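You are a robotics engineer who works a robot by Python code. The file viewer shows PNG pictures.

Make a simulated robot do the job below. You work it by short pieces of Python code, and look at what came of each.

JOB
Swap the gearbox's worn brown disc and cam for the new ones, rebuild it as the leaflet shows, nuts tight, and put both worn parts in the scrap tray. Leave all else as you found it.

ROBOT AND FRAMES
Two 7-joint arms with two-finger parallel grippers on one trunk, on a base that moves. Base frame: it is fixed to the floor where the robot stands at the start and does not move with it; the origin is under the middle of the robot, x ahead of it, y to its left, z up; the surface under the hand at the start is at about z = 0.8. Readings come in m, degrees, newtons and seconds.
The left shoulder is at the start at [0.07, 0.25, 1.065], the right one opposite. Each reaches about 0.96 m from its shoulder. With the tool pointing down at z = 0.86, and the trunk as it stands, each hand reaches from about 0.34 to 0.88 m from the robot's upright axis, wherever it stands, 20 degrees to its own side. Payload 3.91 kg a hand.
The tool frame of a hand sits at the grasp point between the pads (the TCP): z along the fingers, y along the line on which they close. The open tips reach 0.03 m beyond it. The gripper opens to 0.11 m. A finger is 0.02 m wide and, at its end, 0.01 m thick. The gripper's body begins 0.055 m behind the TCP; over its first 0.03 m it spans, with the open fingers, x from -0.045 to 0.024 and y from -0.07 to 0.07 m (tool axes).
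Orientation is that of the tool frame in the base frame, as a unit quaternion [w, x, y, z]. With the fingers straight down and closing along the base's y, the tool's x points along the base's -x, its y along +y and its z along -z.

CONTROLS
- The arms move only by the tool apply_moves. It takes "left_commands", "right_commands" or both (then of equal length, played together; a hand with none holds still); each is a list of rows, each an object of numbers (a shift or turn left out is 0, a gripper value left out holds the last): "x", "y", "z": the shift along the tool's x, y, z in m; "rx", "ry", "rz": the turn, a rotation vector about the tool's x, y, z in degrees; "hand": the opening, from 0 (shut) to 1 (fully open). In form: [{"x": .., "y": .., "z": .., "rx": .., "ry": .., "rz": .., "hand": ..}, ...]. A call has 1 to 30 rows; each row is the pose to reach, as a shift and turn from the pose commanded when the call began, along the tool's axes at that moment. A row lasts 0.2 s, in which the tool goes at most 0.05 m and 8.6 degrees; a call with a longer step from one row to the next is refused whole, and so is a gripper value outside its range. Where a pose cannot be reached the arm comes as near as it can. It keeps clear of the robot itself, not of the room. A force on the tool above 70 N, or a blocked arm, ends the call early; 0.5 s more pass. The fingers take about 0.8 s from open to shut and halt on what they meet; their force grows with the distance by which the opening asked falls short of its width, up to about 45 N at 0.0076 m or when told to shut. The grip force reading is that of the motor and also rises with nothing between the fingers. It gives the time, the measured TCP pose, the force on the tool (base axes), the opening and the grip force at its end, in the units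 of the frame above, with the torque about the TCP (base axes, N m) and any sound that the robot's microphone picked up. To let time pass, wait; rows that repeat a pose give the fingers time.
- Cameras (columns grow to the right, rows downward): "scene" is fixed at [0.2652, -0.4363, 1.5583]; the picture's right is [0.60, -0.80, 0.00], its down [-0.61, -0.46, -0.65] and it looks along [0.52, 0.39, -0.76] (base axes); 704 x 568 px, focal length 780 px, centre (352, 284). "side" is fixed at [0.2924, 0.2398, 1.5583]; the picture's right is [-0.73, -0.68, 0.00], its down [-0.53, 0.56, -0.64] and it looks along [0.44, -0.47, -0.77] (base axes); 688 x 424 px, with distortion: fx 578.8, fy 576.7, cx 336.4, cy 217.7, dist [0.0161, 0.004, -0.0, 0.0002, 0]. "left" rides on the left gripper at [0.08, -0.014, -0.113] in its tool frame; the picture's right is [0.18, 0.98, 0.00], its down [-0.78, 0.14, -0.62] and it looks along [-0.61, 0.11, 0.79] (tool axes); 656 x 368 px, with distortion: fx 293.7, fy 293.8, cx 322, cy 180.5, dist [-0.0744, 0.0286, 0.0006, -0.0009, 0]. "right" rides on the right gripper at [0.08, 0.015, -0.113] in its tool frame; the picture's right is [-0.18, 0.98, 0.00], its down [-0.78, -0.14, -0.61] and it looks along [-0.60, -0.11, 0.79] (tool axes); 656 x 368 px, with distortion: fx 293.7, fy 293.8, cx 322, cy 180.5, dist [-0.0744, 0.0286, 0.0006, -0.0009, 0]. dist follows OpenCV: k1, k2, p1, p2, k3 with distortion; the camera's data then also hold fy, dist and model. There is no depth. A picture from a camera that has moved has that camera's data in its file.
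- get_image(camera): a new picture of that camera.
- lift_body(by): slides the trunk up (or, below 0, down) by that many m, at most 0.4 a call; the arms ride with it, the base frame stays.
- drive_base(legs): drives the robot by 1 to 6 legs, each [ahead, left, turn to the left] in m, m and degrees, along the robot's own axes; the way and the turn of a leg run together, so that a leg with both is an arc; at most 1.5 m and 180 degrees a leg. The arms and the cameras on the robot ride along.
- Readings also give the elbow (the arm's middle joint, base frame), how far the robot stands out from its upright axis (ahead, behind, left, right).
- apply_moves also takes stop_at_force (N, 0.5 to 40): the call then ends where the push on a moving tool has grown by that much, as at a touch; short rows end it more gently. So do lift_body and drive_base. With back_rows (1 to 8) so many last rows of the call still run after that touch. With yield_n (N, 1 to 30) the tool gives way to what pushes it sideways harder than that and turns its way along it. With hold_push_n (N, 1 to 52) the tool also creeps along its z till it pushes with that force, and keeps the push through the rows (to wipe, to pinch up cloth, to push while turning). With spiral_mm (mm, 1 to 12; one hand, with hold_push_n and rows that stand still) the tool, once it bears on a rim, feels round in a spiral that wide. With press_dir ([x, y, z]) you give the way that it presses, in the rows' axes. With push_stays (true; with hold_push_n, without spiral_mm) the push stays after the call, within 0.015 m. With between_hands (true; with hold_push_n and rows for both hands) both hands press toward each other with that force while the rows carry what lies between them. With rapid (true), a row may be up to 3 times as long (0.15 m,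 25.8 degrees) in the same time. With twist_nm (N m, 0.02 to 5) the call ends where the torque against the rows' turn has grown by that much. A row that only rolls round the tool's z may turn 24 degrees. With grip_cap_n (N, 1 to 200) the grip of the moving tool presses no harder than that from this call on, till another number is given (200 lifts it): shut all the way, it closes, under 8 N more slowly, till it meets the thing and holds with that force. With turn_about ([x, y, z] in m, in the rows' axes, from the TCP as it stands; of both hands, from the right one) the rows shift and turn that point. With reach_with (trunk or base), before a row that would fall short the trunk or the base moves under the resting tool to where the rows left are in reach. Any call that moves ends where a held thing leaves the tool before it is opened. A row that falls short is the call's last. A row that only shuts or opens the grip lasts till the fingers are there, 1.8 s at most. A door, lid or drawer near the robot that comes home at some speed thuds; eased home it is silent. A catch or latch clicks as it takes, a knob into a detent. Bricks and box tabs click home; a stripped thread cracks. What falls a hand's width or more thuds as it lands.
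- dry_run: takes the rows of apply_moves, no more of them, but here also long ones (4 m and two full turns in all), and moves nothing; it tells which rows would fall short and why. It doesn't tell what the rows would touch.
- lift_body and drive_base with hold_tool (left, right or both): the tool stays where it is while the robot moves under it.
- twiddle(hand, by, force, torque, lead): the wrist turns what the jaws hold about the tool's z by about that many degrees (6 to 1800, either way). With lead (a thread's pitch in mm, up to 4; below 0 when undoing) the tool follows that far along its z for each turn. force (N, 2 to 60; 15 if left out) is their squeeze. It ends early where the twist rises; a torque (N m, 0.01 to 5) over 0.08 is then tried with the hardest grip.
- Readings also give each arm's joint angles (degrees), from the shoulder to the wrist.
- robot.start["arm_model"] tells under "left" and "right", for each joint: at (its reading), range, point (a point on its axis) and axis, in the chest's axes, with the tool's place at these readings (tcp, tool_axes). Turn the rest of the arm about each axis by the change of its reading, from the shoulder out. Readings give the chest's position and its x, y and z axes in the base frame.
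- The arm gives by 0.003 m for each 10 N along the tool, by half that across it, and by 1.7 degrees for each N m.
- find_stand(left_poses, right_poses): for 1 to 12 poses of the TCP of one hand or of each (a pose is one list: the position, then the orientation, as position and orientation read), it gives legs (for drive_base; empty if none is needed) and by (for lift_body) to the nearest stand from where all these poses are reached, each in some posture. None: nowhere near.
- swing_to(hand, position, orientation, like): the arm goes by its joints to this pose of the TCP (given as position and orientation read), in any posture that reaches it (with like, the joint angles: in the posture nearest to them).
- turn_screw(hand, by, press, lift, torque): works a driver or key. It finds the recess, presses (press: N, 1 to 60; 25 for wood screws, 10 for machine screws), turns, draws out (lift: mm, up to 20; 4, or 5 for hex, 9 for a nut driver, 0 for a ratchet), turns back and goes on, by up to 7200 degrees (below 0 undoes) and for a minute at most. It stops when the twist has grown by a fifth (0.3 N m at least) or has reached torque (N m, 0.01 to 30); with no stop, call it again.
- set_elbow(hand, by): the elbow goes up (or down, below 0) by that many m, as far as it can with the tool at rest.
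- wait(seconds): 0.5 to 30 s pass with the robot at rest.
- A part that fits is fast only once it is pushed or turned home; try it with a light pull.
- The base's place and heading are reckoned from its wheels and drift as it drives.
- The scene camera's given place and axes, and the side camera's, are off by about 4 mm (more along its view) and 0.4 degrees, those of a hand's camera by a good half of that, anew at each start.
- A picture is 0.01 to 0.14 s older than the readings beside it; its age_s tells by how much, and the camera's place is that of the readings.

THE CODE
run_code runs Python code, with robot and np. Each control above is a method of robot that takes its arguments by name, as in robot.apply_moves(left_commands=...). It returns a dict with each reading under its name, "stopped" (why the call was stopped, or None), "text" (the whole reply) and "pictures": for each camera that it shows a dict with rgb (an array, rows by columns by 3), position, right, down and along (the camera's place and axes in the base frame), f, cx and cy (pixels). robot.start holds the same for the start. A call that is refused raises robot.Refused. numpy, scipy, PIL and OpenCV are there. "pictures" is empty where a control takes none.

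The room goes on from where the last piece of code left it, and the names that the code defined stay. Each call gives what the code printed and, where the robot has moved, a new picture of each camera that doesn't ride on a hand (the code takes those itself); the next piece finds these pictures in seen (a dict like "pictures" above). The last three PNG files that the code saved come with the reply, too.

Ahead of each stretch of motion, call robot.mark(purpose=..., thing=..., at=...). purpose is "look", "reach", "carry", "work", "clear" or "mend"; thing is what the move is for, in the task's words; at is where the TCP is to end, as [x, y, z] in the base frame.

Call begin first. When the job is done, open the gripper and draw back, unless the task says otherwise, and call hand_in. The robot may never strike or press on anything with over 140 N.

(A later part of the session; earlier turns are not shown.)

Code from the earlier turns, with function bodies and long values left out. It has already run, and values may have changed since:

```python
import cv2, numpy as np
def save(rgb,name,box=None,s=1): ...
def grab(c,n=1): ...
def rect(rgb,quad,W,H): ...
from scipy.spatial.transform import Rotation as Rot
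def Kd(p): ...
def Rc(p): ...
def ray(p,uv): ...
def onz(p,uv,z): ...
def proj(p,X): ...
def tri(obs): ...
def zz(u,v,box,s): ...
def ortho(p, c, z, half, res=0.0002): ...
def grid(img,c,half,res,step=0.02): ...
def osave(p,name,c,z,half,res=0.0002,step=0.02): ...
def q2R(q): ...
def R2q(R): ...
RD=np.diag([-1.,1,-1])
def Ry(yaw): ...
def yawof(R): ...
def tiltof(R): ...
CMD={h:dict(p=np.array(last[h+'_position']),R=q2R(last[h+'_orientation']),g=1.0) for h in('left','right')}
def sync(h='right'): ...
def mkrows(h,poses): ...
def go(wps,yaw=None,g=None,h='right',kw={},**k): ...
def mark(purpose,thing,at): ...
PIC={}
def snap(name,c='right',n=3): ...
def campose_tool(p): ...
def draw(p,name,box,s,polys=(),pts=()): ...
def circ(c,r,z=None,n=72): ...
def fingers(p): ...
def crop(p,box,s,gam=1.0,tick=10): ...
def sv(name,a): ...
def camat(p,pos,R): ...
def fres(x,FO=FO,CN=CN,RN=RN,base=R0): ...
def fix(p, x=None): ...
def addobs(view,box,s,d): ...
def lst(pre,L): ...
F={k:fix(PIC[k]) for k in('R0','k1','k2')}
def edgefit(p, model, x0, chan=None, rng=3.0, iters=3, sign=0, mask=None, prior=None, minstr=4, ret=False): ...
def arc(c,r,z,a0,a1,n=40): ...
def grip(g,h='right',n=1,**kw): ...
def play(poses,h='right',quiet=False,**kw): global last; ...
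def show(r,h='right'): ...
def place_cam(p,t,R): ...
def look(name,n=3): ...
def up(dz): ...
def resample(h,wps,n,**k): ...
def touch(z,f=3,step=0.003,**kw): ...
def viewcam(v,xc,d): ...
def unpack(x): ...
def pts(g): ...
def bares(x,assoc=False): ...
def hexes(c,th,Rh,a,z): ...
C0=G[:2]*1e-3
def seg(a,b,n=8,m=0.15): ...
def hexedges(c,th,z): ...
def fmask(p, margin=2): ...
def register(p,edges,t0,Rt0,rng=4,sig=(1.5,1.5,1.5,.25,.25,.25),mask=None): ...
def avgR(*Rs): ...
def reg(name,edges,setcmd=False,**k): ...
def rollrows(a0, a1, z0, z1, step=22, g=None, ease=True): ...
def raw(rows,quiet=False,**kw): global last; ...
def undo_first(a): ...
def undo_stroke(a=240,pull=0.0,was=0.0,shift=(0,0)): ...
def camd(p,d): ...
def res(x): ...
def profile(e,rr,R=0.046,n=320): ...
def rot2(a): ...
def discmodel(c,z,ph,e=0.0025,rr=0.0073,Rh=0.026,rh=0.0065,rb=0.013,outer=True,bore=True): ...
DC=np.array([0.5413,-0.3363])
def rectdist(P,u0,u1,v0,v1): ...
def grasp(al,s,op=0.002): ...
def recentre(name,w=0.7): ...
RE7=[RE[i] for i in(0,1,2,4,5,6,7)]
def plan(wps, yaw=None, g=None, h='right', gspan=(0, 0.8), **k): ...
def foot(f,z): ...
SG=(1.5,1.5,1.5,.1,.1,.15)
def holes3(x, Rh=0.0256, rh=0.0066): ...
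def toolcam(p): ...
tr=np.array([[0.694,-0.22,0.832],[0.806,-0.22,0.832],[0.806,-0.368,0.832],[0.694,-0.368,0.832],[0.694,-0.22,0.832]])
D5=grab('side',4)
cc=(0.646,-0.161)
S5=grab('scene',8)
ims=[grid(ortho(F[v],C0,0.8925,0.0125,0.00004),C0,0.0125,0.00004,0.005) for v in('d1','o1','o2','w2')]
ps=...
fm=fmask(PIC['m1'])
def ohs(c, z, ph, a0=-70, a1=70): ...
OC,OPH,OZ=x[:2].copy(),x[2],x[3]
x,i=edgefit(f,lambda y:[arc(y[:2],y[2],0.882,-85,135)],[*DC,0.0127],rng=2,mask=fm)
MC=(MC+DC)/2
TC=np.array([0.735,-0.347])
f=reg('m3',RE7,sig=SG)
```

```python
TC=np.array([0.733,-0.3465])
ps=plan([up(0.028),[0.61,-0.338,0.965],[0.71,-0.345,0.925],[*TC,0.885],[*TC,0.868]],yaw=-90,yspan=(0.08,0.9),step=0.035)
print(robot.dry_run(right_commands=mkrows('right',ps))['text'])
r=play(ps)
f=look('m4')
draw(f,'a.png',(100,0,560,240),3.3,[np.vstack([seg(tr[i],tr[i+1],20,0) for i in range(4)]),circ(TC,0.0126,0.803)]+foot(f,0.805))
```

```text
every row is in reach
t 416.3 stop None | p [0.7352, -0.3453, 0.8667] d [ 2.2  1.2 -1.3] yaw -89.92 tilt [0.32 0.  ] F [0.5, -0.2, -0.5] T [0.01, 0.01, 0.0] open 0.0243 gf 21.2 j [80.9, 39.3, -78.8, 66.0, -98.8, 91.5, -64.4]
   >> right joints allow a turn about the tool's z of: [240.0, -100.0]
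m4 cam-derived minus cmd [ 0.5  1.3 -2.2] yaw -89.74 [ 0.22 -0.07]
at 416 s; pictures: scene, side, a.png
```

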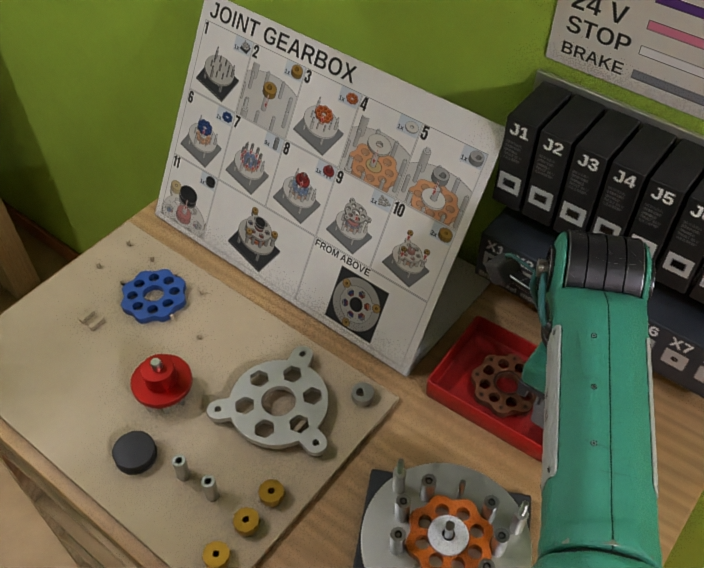

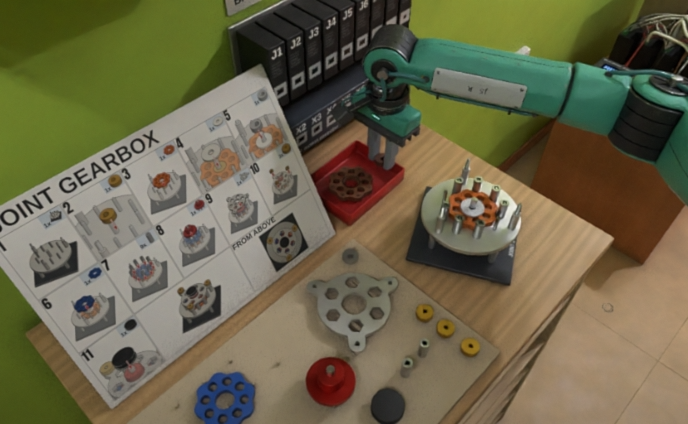

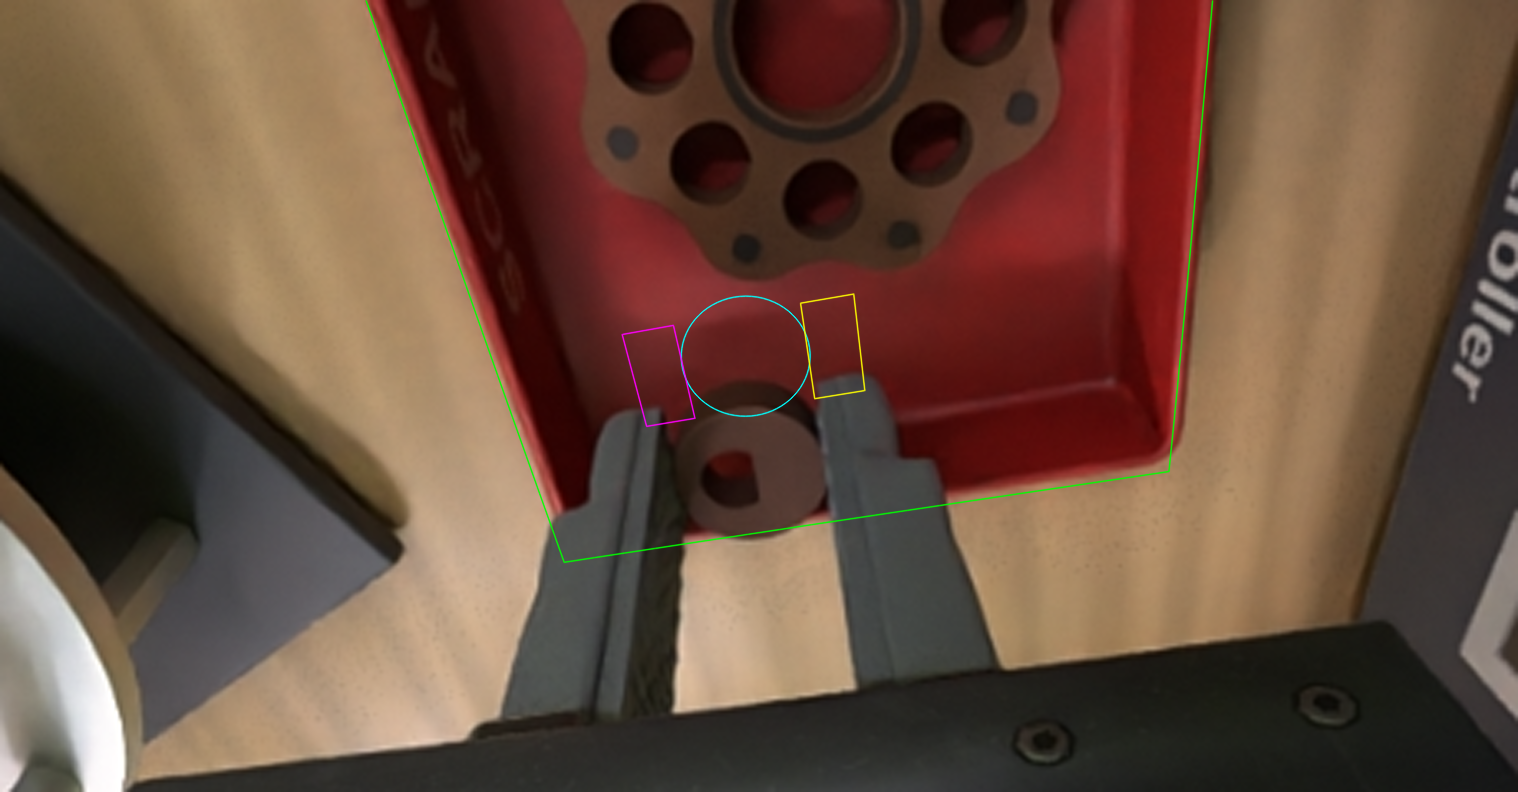

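```python
go([[TC[0]+0.004,TC[1]-0.0005,0.843]],step=0.012)
r=touch(0.828,f=3); print(CMD['right']['p'])
mark('clear','worn cam',up(0.04))
grip(0.29)
NC=np.array([0.6485,-0.167])
ps=plan([up(0.045),[0.70,-0.29,0.895],[0.655,-0.195,0.885],[*NC,0.858]],yaw=-135,g=0.36,gspan=(0.3,1),yspan=(0.25,0.95),step=0.035)
print(robot.dry_run(right_commands=mkrows('right',ps))['text'])
mark('reach','new cam',[*NC,0.838])
r=play(ps)
f=look('g1',6); draw(f,'a.png',(190,0,470,230),5,[circ(NC,0.0126,0.816)]+foot(f,0.816))
osave(f,'b.png',NC,0.816,0.025,0.00005,0.005)
```

```text
t 417.3 stop None | p [0.7386, -0.3457, 0.8413] d [ 1.6  1.3 -1.7] yaw -89.92 tilt [0.16 0.  ] F [-0.4, -1.3, -0.2] T [0.01, 0.02, 0.01] open 0.0242 gf 21.9 j [79.1, 38.4, -79.3, 64.1, -99.5, 89.3, -65.3]
   >> right joints allow a turn about the tool's z of: [240.0, -100.0]
t 418.9 stop stopped in row 6 (right hand): the force on the tool changed by as much as was asked; the commanded pose now lies on the row's line, as far along as the tool got | p [0.7387, -0.3453, 0.8337] d [ 1.7  1.7 -0.8] yaw -89.92 tilt [0.32 0.  ] F [0.4, 0.3, -0.2] T [-0.02, 0.01, -0.01] open 0.0242 gf 21.6 j [78.6, 38.4, -79.4, 63.8, -99.7, 88.7, -65.4]
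   >> right joints allow a turn about the tool's z of: [240.0, -100.0] / stopped in row 6 (right hand): the force on the tool changed by as much as was asked; the commanded pose now lies on the row's line, as far along as the tool got
[ 0.737  -0.347   0.8345]
t 419.7 stop None | p [0.7389, -0.3458, 0.8337] d [ 1.9  1.2 -0.8] yaw -89.84 tilt [ 0.24 -0.08] F [0.1, 0.8, 0.3] T [-0.02, 0.01, -0.01] open 0.0317 gf 0.1 j [78.6, 38.3, -79.4, 63.7, -99.7, 88.7, -65.5]
   >> right joints allow a turn about the tool's z of: [240.0, -100.0]
every row is in reach
t 423.3 stop None | p [0.6512, -0.1668, 0.8563] d [ 2.7  0.2 -1.7] yaw -134.72 tilt [0.11 0.04] F [0.7, 0.5, -0.6] T [-0.02, 0.02, 0.0] open 0.0399 gf 0.0 j [77.2, 32.8, -78.1, 87.5, -101.3, 94.2, 7.8]
   >> right joints allow a turn about the tool's z of: [170.0, -180.0]
g1 cam-derived minus cmd [ 2.5  1.  -1.3] yaw -134.56 [ 0.35 -0.08]
at 423 s; pictures: scene, side, a.png, b.png
```

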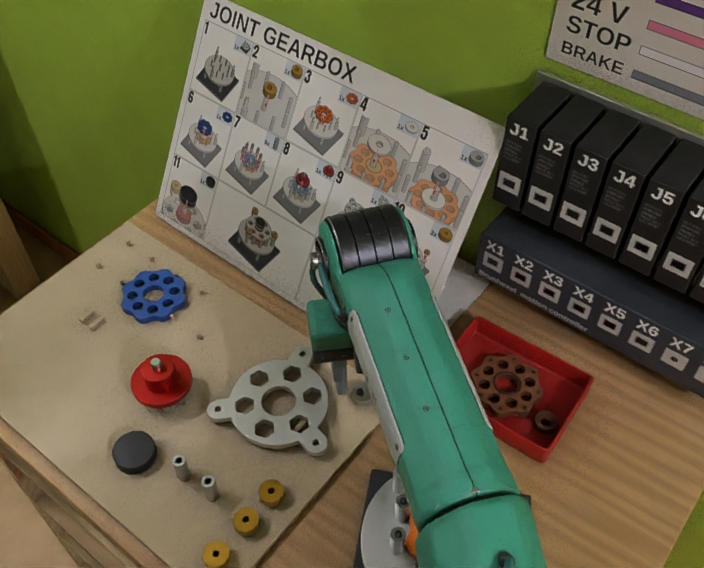

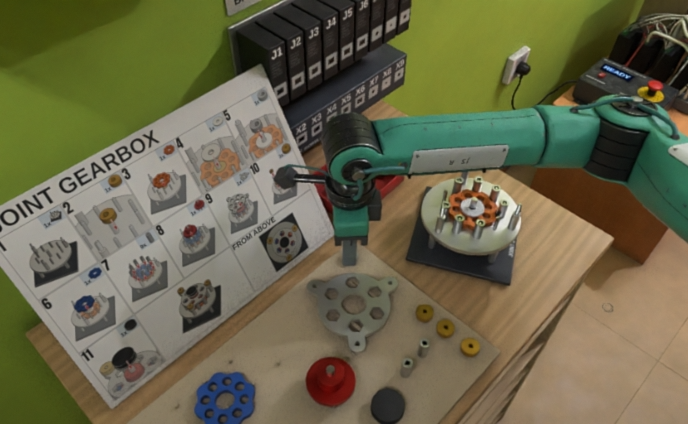

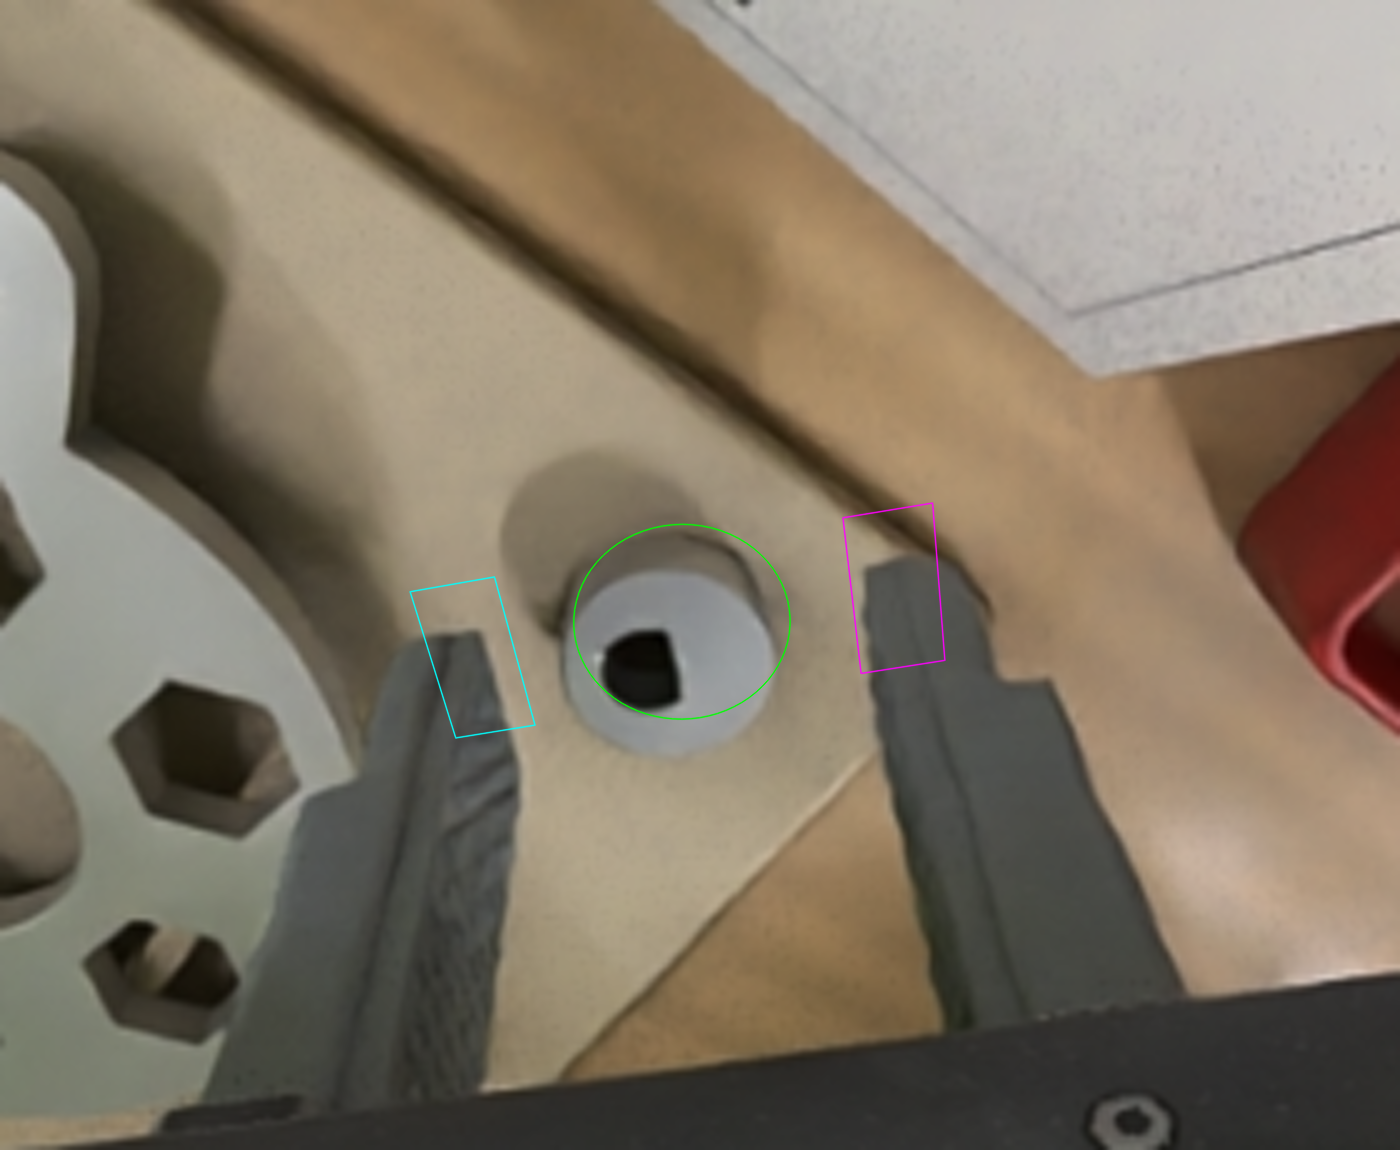

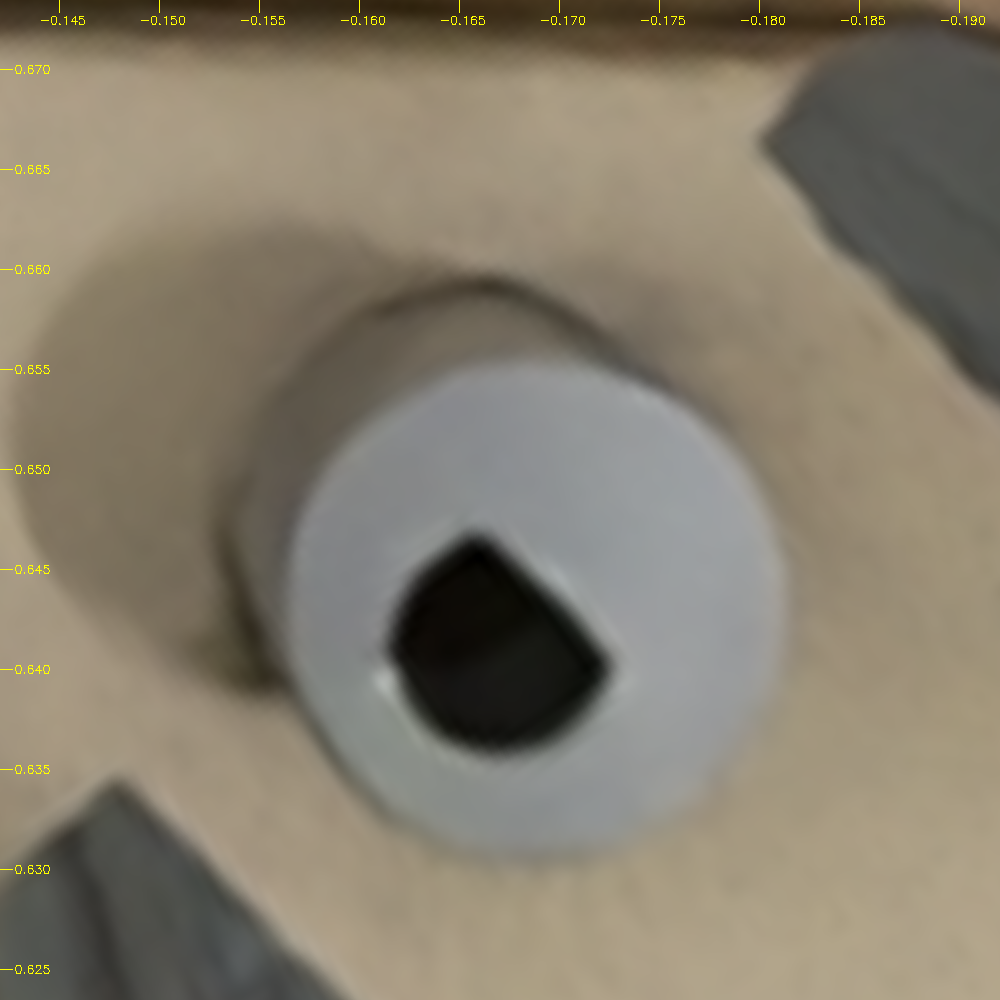

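```python
def dshape(c,z,th,r,fl,n=30):
    a=np.degrees(np.arccos(fl/r)); A=arc(c,r,z,th+a+12,th+360-a-12,n); E=arc(c,r,z,th-a,th+a,2)
    return [A,seg(E[0],E[1],14,0.15)]
def cammodel(y,z,e=0.0024):
    c=np.array(y[:2]); return [circ(c,y[5],z,48)]+dshape(c-rot2(y[2])@[e,0],z,y[2],y[3],y[4])
f=F['g1']
x,i=edgefit(f,lambda y:cammodel(y,0.8175),[0.6435,-0.1683,-45,0.0054,0.0033,0.0125],rng=2,mask=fmask(PIC['g1'])); print(x,i)
NC=x[:2].copy()
r=go([[*NC,0.852],[*NC,0.839]],g=0.31,gspan=(0,1),step=0.006,kw=dict(stop_at_force=3))
grip(0.0,grip_cap_n=30)
f=look('g2',6)
c=toolcam(PIC['g2'])
for z in(-0.020,-0.0215,-0.023): print(z,edgefit(c,lambda y:cammodel(y,z),[0,0,90,0.0054,0.0033,0.0125],rng=3,mask=fmask(PIC['g2'],1)))
draw(f,'a.png',(260,80,400,200),9)
```

```text
[  0.6436  -0.1683 -45.2514   0.0054   0.0036   0.0125] (93, 93, 0.1)
t 425.2 stop stopped in row 5 (right hand): the force on the tool changed by as much as was asked; the commanded pose now lies on the row's line, as far along as the tool got | p [0.6447, -0.1672, 0.8388] d [ 1.1  1.1 -0.8] yaw -134.72 tilt [ 0.15 -0.06] F [-0.1, 0.9, -0.4] T [-0.01, -0.01, 0.01] open 0.0338 gf 0.1 j [75.8, 33.3, -78.7, 88.3, -102.3, 92.8, 8.2]
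   >> right joints allow a turn about the tool's z of: [170.0, -180.0] / stopped in row 5 (right hand): the force on the tool changed by as much as was asked; the commanded pose now lies on the row's line, as far along as the tool got
t 426.3 stop None | p [0.6449, -0.167, 0.8391] d [ 1.3  1.3 -0.5] yaw -134.72 tilt [ 0.26 -0.02] F [-0.2, -1.5, 0.3] T [0.01, -0.02, 0.0] open 0.0236 gf 26.4 j [75.7, 33.4, -78.7, 88.4, -102.4, 92.7, 8.2]
   >> right joints allow a turn about the tool's z of: [170.0, -180.0]
g2 cam-derived minus cmd [ 1.6  1.3 -0.4] yaw -134.67 [0.33 0.01]
code68:3: RuntimeWarning: invalid value encountered in arccos
  a=np.degrees(np.arccos(fl/r)); A=arc(c,r,z,th+a+12,th+360-a-12,n); E=arc(c,r,z,th-a,th+a,2)
-0.02 (array([-0.0017,  0.0003, 91.2885,  0.0054,  0.0034,  0.0122]), (74, 93, 0.1))
-0.0215 (array([-0.0008,  0.0002, 91.2117,  0.0054,  0.0034,  0.0123]), (74, 93, 0.11))
-0.023 (array([ 0.0001,  0.0001, 91.2192,  0.0055,  0.0035,  0.0125]), (74, 93, 0.14))
at 426 s; pictures: scene, side, a.png
```

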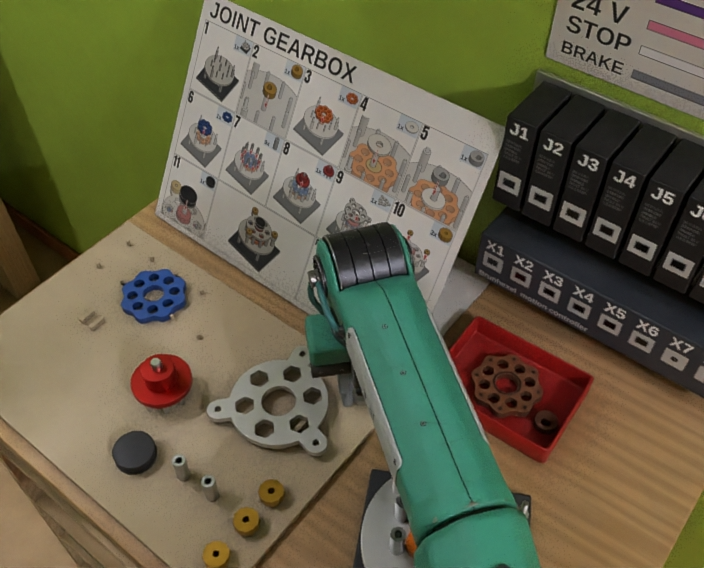

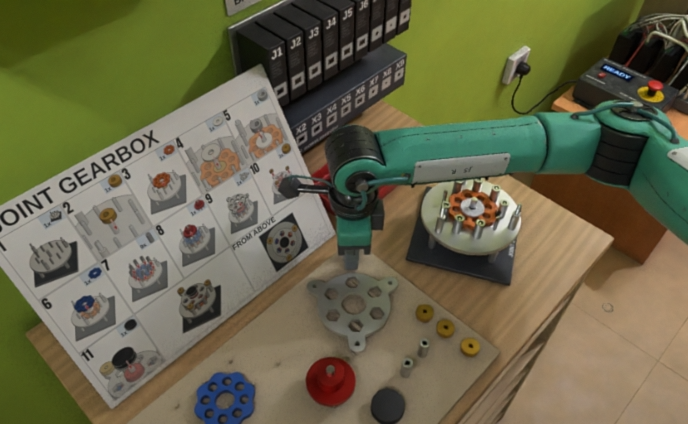

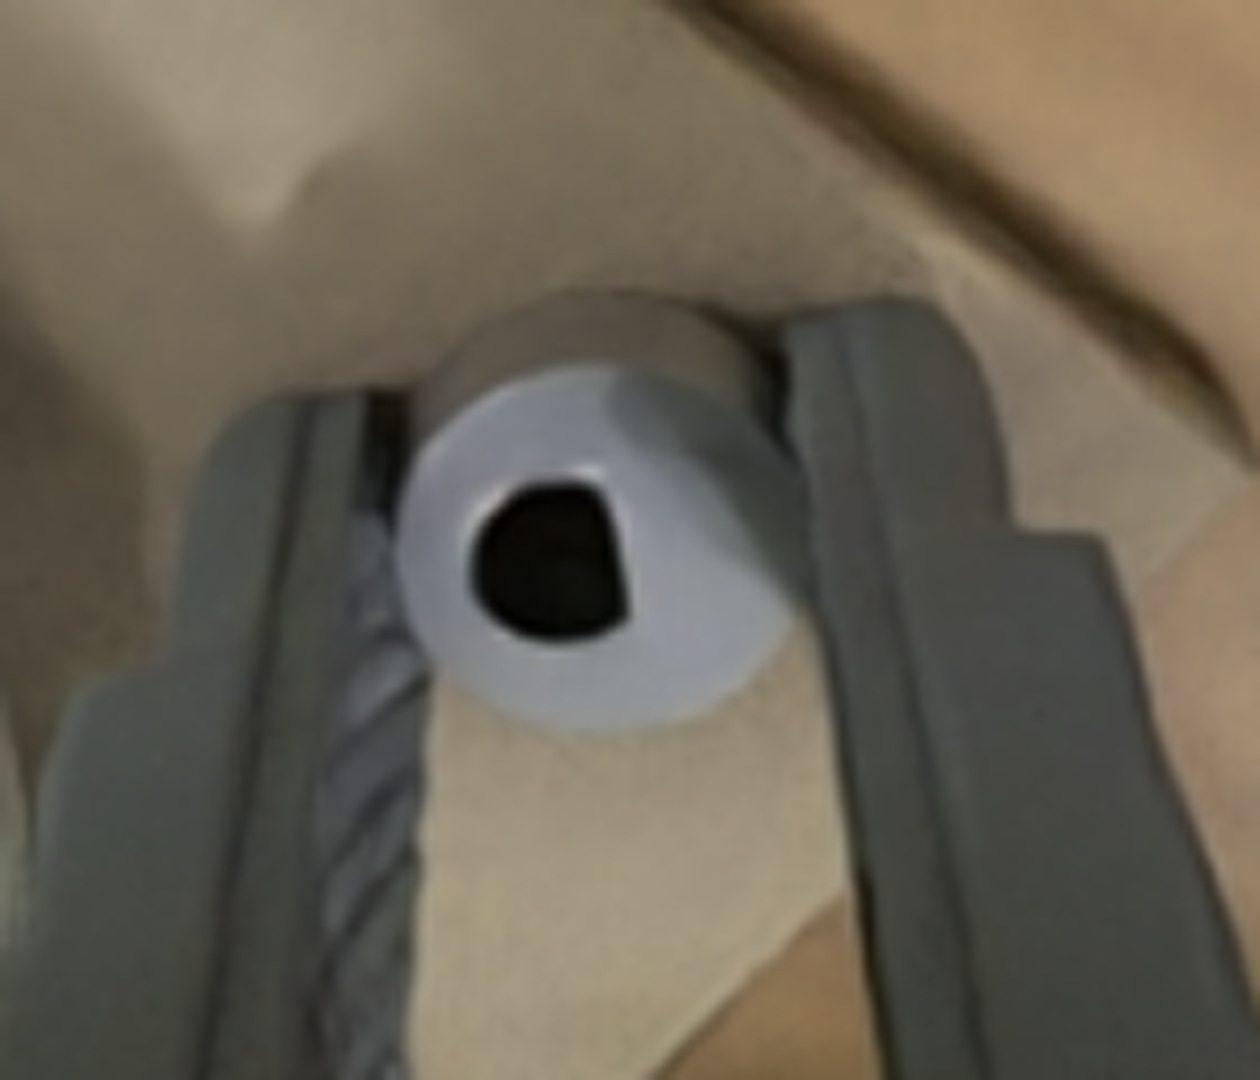

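```python
for k in('m4','g2'):
    c=toolcam(PIC[k])
    for z in(-0.020,-0.0224): print(k,z,edgefit(c,lambda y:cammodel(y,z),[0,0,90,0.0054,0.0033,0.0125],rng=2.5,mask=fmask(PIC[k],1),minstr=3))
c=toolcam(PIC['g2'])
print('bottom rim',edgefit(c,lambda y:[arc((0,0.0001),0.0125,y[0],130,230)],[-0.033],rng=2.5,minstr=2))
print('old bottom rim',edgefit(toolcam(PIC['m4']),lambda y:[arc((0,0.0001),0.0125,y[0],130,230)],[-0.033],rng=2.5,minstr=2))
sv('a.png',np.hstack([crop(PIC['m4'],(290,100,370,175),9,0.6),crop(PIC['g2'],(290,100,370,175),9,0.8)]))
# the shaft's flat, from earlier views
for k in('d1','o1','o2','o3','w1','m1'):
    x,i=edgefit(F[k],lambda y:dshape(y[:2],0.891,y[2],y[3],y[4]),[*C0,116,0.005,0.0031],rng=2,minstr=4); print(k,(x[:2]-C0)*1e3,x[2],x[3:]*1e3,i)
```

```text
m4 -0.02 (array([-0.0001,  0.0002, 92.0532,  0.0053,  0.0034,  0.0122]), (74, 93, 0.11))
m4 -0.0224 (array([ 0.0014, -0.0001, 92.0023,  0.0054,  0.0034,  0.0125]), (74, 93, 0.11))
g2 -0.02 (array([-0.0017,  0.0003, 91.4188,  0.0054,  0.0034,  0.0122]), (74, 93, 0.12))
g2 -0.0224 (array([-0.0003,  0.0001, 91.3367,  0.0055,  0.0035,  0.0124]), (74, 93, 0.11))
bottom rim (array([-0.0332]), (40, 40, 0.2))
old bottom rim (array([-0.0289]), (40, 40, 0.1))
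d1 [-0.0401 -0.2767] 118.8996698080467 [4.7535 2.9441] (44, 44, 0.09)
o1 [-0.0669 -0.1286] 117.31803848264344 [4.7588 3.0433] (44, 44, 0.1)
o2 [ 0.0284 -0.2114] 116.62304347485423 [4.7812 3.0513] (44, 44, 0.1)
o3 [ 0.0346 -0.1996] 115.26267743914126 [4.7555 3.0894] (44, 44, 0.1)
w1 [-0.304  -0.0143] 115.8094027397101 [4.798  3.0606] (44, 44, 0.1)
m1 [0.4127 0.9807] 113.34439424777122 [5.8928 2.4422] (41, 44, 0.16)
at 426 s; pictures: a.png
```

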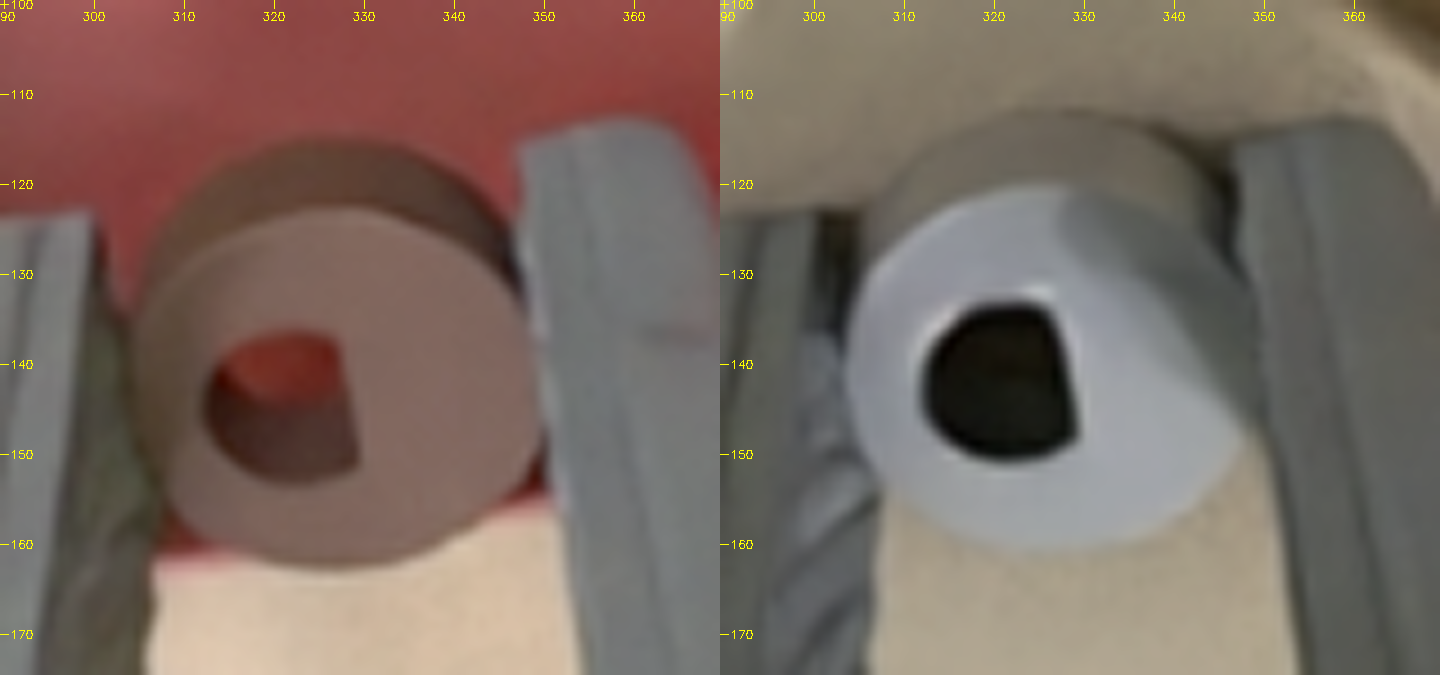

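```python
OE=ohs(OC,OZ,OPH)
HOLE=np.array([-0.00065,-0.0023,-0.0322]); PSI=25.5
def world(f,v): return f['tp']+f['tR']@RD@np.array(v)
def tcp_for(v,xy,psi): return np.array(xy)-rot2(psi)@np.array(v[:2])
t=tcp_for(HOLE,C0,PSI); print(t)
mark('carry','new cam',[*t,0.9035])
ps=plan([up(0.04),[0.615,-0.215,0.955],[0.56,-0.31,0.965],[*t,0.948],[*t,0.928]],yaw=PSI,yspan=(0.05,0.88),step=0.035,astep=8.2)
print(len(ps),robot.dry_run(right_commands=mkrows('right',ps[:30]))['text'])
r=play(ps[:30])
if len(ps)>30 and not r['stopped']: r=play(ps[30:])
f=look('g3',5)
def held_mask(p,circles,margin=3):
    c=toolcam(p); m=np.ones((368,656),np.uint8)
    cv2.fillConvexPoly(m,cv2.convexHull(np.int32(np.round(proj(c,np.vstack(circles))))),0)
    m=cv2.erode(m,np.ones((2*margin+1,)*2,np.uint8))
    return lambda uv: m[np.clip(uv[:,1].round().astype(int),0,367),np.clip(uv[:,0].round().astype(int),0,655)].astype(float)
CAMM=[circ((-0.0007,0),0.0126,-0.0215),circ((-0.0007,0),0.0126,-0.0322)]
f=reg('g3',RE7+OE,sig=SG,mask=held_mask(PIC['g3'],CAMM))
print('hole minus shaft',(world(f,HOLE)-[*C0,0.891])*1e3)
print(edgefit(toolcam(PIC['g3']),lambda y:cammodel(y,-0.0217),[0,0,90,0.0054,0.0033,0.0125],rng=2.5,mask=fmask(PIC['g3'],1),minstr=3))
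draw(f,'a.png',(190,0,470,230),5,RE7+OE)
```

```text
[ 0.5421 -0.336 ]
32 every row is in reach
t 432.8 stop None | p [0.5425, -0.3347, 0.93] d [ 0.4  1.3 -1.7] yaw 25.43 tilt [-0.09 -0.14] F [0.0, -0.4, 0.0] T [-0.01, -0.02, -0.02] open 0.0236 gf 26.7 j [80.2, 61.2, -73.9, 109.4, -92.1, 98.6, -158.0]
   >> right joints allow a turn about the tool's z of: [330.0, -10.0]
t 433.8 stop None | p [0.5427, -0.3359, 0.9258] d [ 0.6  0.1 -2.2] yaw 25.43 tilt [-0.09 -0.14] F [1.0, -0.2, -0.3] T [0.01, -0.02, 0.0] open 0.0236 gf 26.8 j [79.8, 61.3, -74.0, 109.5, -92.4, 98.2, -158.1]
   >> right joints allow a turn about the tool's z of: [330.0, -10.0]
g3 cam-derived minus cmd [ 1.1 -0.7 -2.5] yaw 25.44 [-0.07 -0.11]
register: dev [-0.62 -1.81  1.65  0.07  0.33 -0.19] (177, 303, 0.2)
g3 registered minus cmd [-0.33 -2.33  0.34] yaw 25.31 tilt [-0.33  0.07]
hole minus shaft [-0.5302 -2.2916  5.1392]
(array([ -0.0004,   0.0002, 100.4988,   0.0048,   0.0035,   0.0121]), (65, 93, 0.27))
at 434 s; pictures: scene, side, a.png
```

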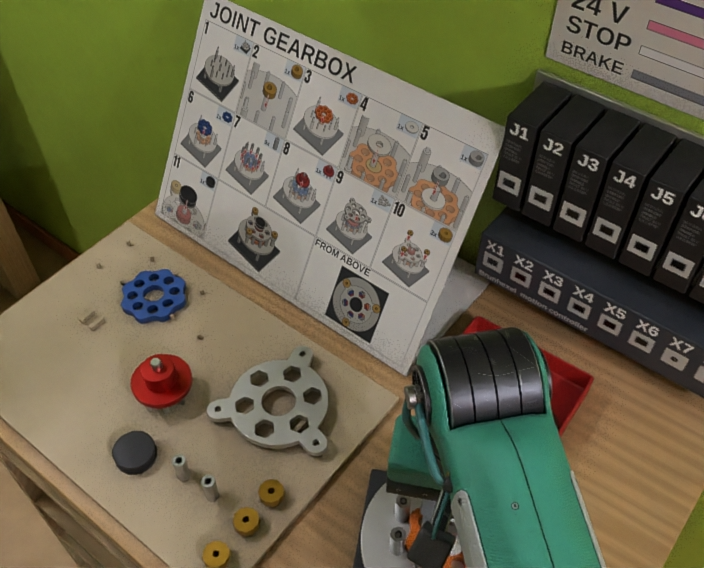

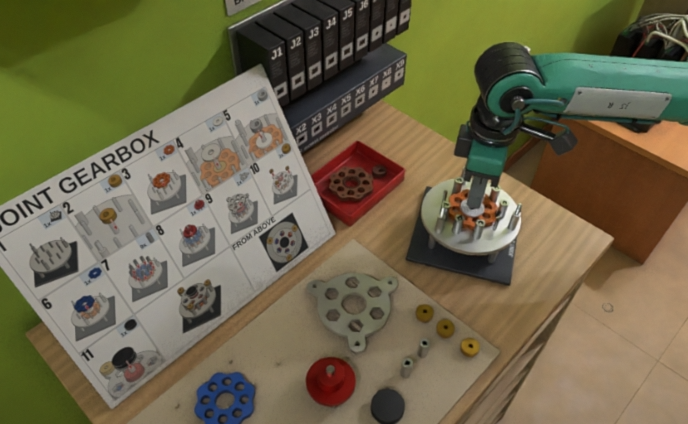

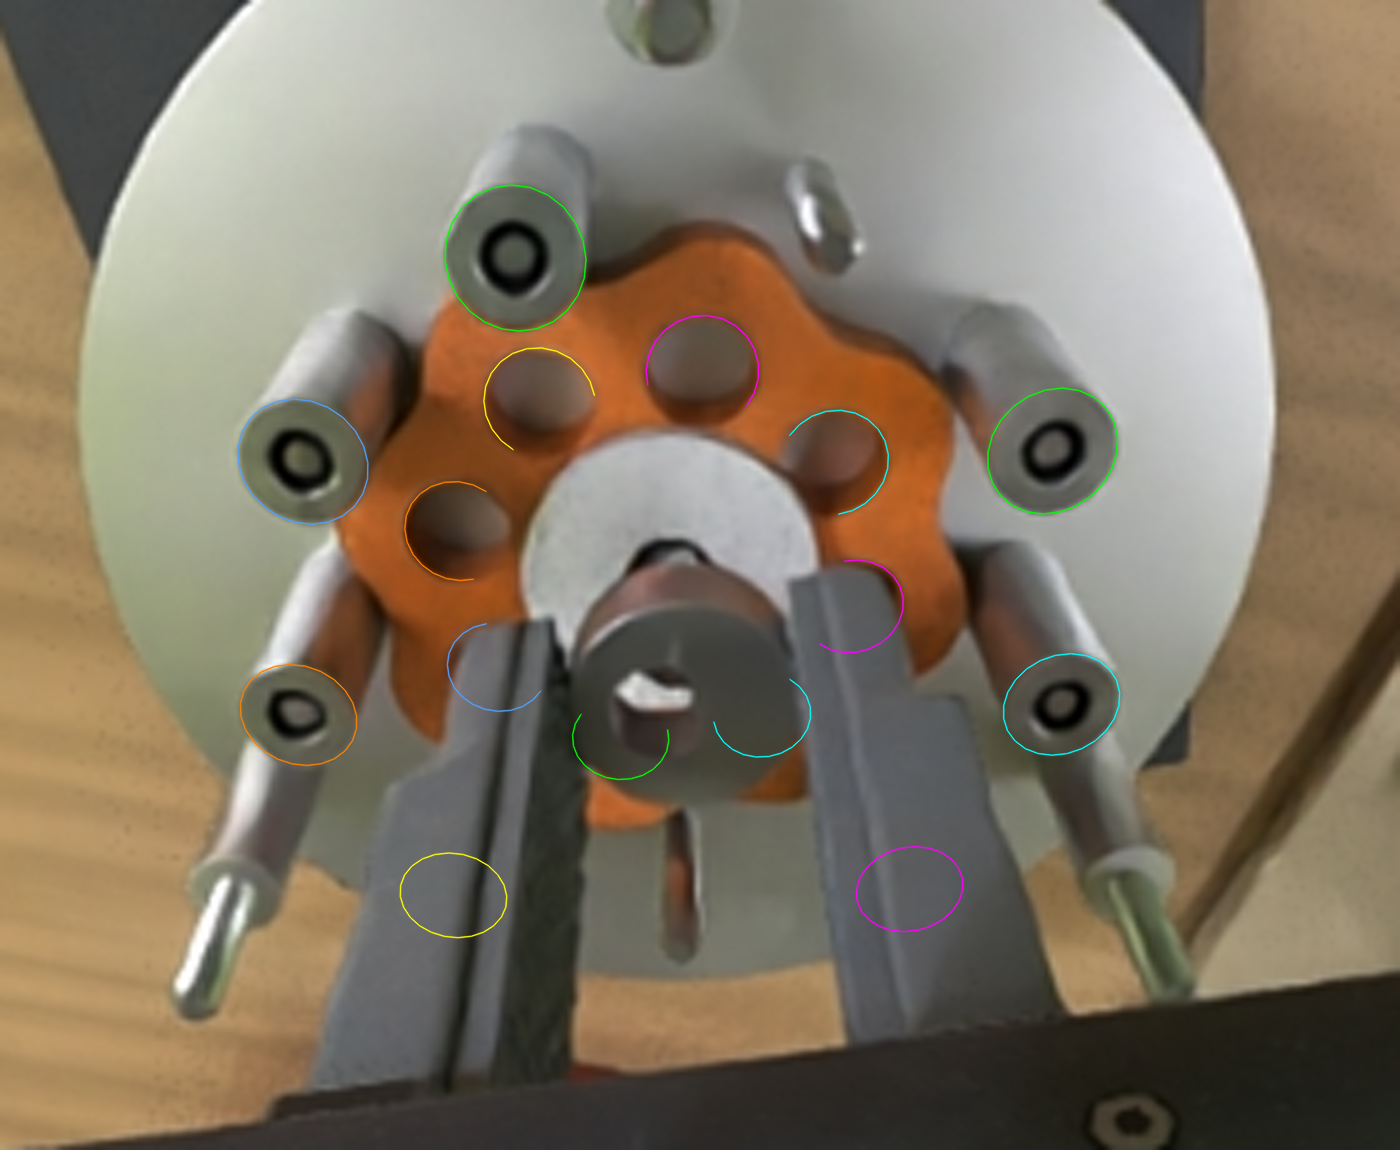

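```python
def nudge(d,yaw=None,n=2):
    c=CMD['right']; R=c['R'] if yaw is None else Ry(yaw); rv=Rot.from_matrix(R@c['R'].T).as_rotvec()
    return play([(c['p']+np.array(d)*(i+1)/n,Rot.from_rotvec(rv*(i+1)/n).as_matrix()@c['R'],None) for i in range(n)])
e=world(F['g3'],HOLE)-[*C0,0.891]
nudge([-e[0]*0.9,-e[1]*0.9,-0.003],yaw=25.7)
f=look('g4',4); f=reg('g4',RE7+OE,sig=SG,mask=held_mask(PIC['g4'],CAMM))
e=world(f,HOLE)-[*C0,0.891]; print('hole minus shaft',e*1e3)
draw(f,'a.png',(250,70,410,190),8)
```

```text
t 434.4 stop None | p [0.5443, -0.3341, 0.9226] d [ 1.7 -0.2 -2.4] yaw 25.88 tilt [-0.11 -0.03] F [0.7, -0.2, 0.0] T [0.02, 0.0, 0.03] open 0.0236 gf 26.9 j [79.7, 60.9, -74.1, 109.3, -92.6, 98.1, -158.5]
   >> right joints allow a turn about the tool's z of: [330.0, -10.0]
g4 cam-derived minus cmd [ 1.2 -1.5 -1.3] yaw 25.82 [-0.25 -0.07]
register: dev [-0.35 -1.41  2.    0.02  0.25  0.18] (178, 303, 0.2)
g4 registered minus cmd [ 0.35 -2.28  1.04] yaw 25.88 tilt [-0.25  0.02]
hole minus shaft [ 0.7039 -0.2044  2.8405]
at 434 s; pictures: scene, side, a.png
```

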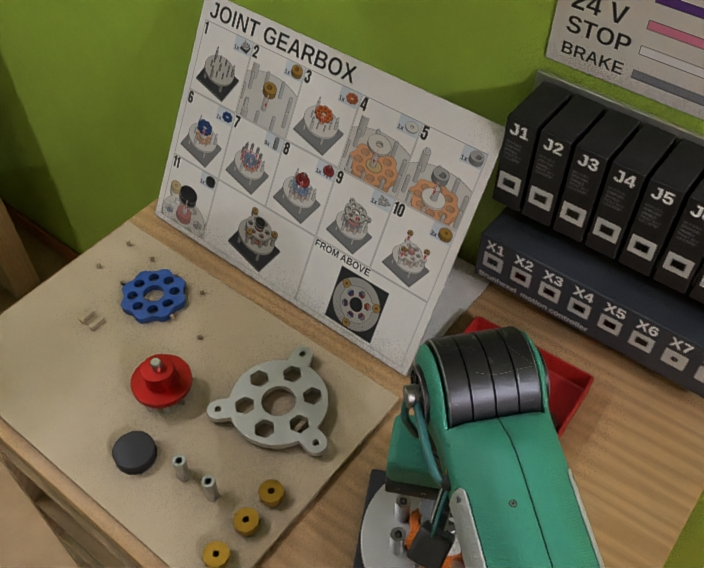

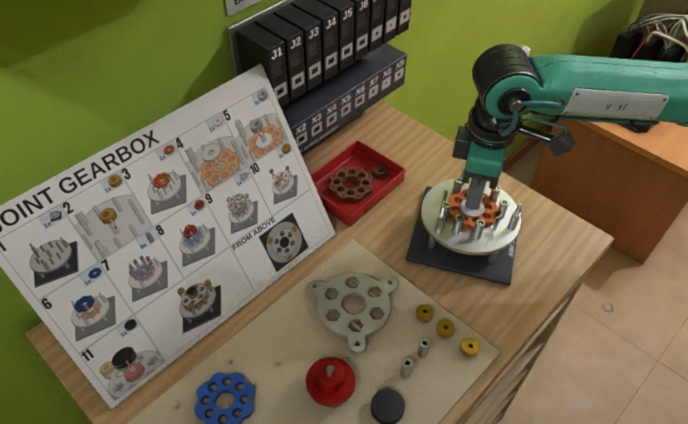

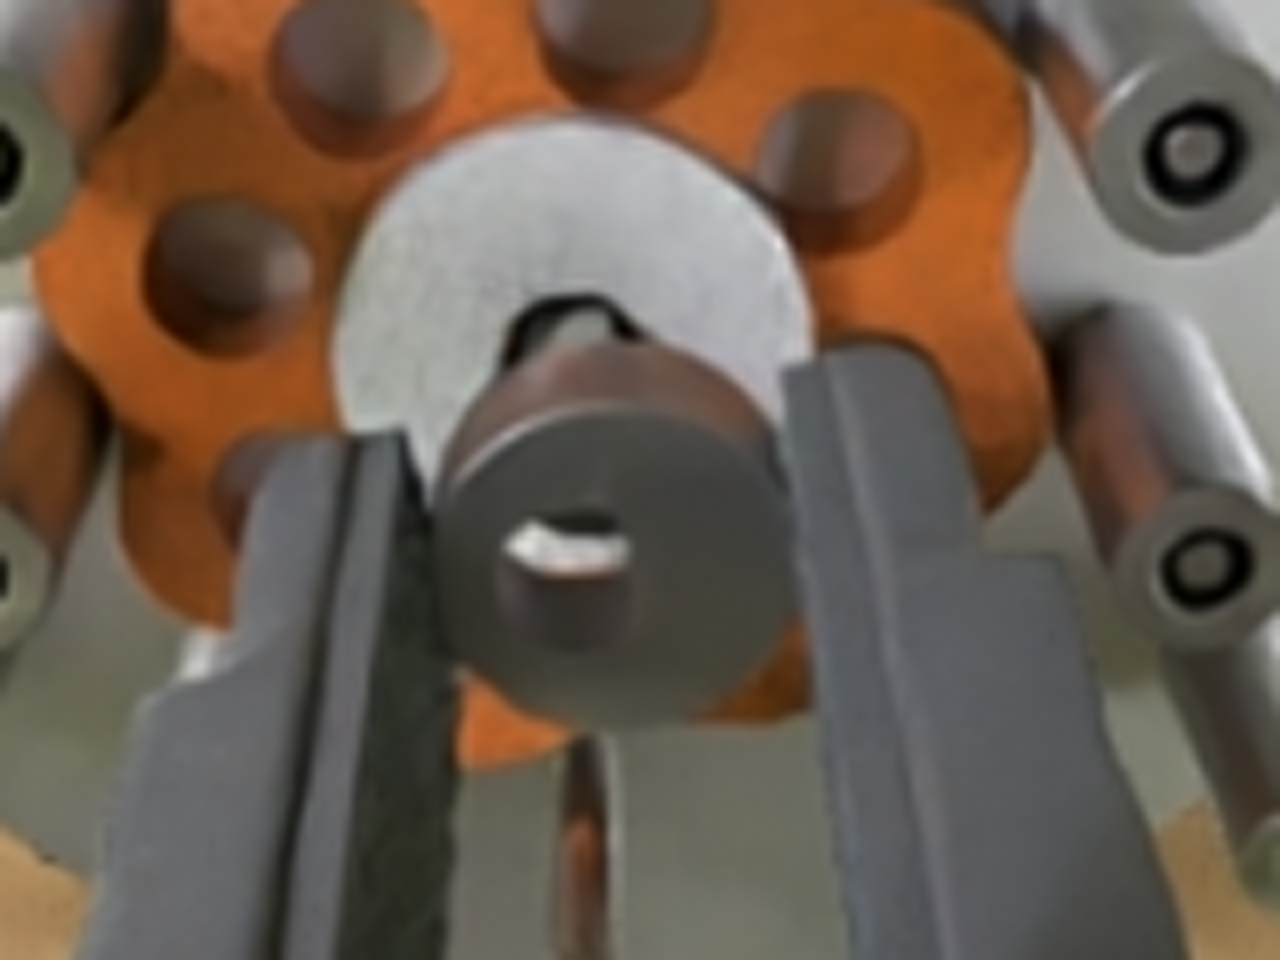

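```python
c=CMD['right']['p']+[-0.0006,0.0002,0]
zs=np.r_[c[2]-0.0005,np.arange(c[2]-0.002,0.899,-0.0025)]
r=play([(np.array([c[0],c[1],z]),CMD['right']['R'],None) for z in zs],stop_at_force=5)
f=look('g5',4); f=reg('g5',RE7+OE,sig=SG,mask=held_mask(PIC['g5'],CAMM))
e=world(f,HOLE)-[*C0,0.8713]; print('hole minus seat',e*1e3)
draw(f,'a.png',(250,70,410,190),8)
```

```text
t 437.2 stop stopped in row 11 (right hand): the force on the tool changed by as much as was asked; the commanded pose now lies on the row's line, as far along as the tool got | p [0.544, -0.3329, 0.9022] d [ 2.   0.8 -0.8] yaw 25.88 tilt [0.22 0.05] F [-2.4, -4.3, 0.2] T [-0.05, 0.04, 0.01] open 0.0236 gf 26.8 j [78.1, 61.3, -76.1, 109.6, -94.5, 94.9, -158.3]
   >> right joints allow a turn about the tool's z of: [330.0, -10.0] / stopped in row 11 (right hand): the force on the tool changed by as much as was asked; the commanded pose now lies on the row's line, as far along as the tool got
g5 cam-derived minus cmd [ 1.5 -1.4 -0.5] yaw 25.88 [0.15 0.08]
register: dev [-0.91 -1.36  1.87  0.03  0.07  0.08] (185, 303, 0.2)
g5 registered minus cmd [-0.02 -1.87  1.72] yaw 25.78 tilt [-0.07  0.03]
hole minus seat [-0.1735  0.4102  1.2168]
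at 437 s; pictures: scene, side, a.png
```

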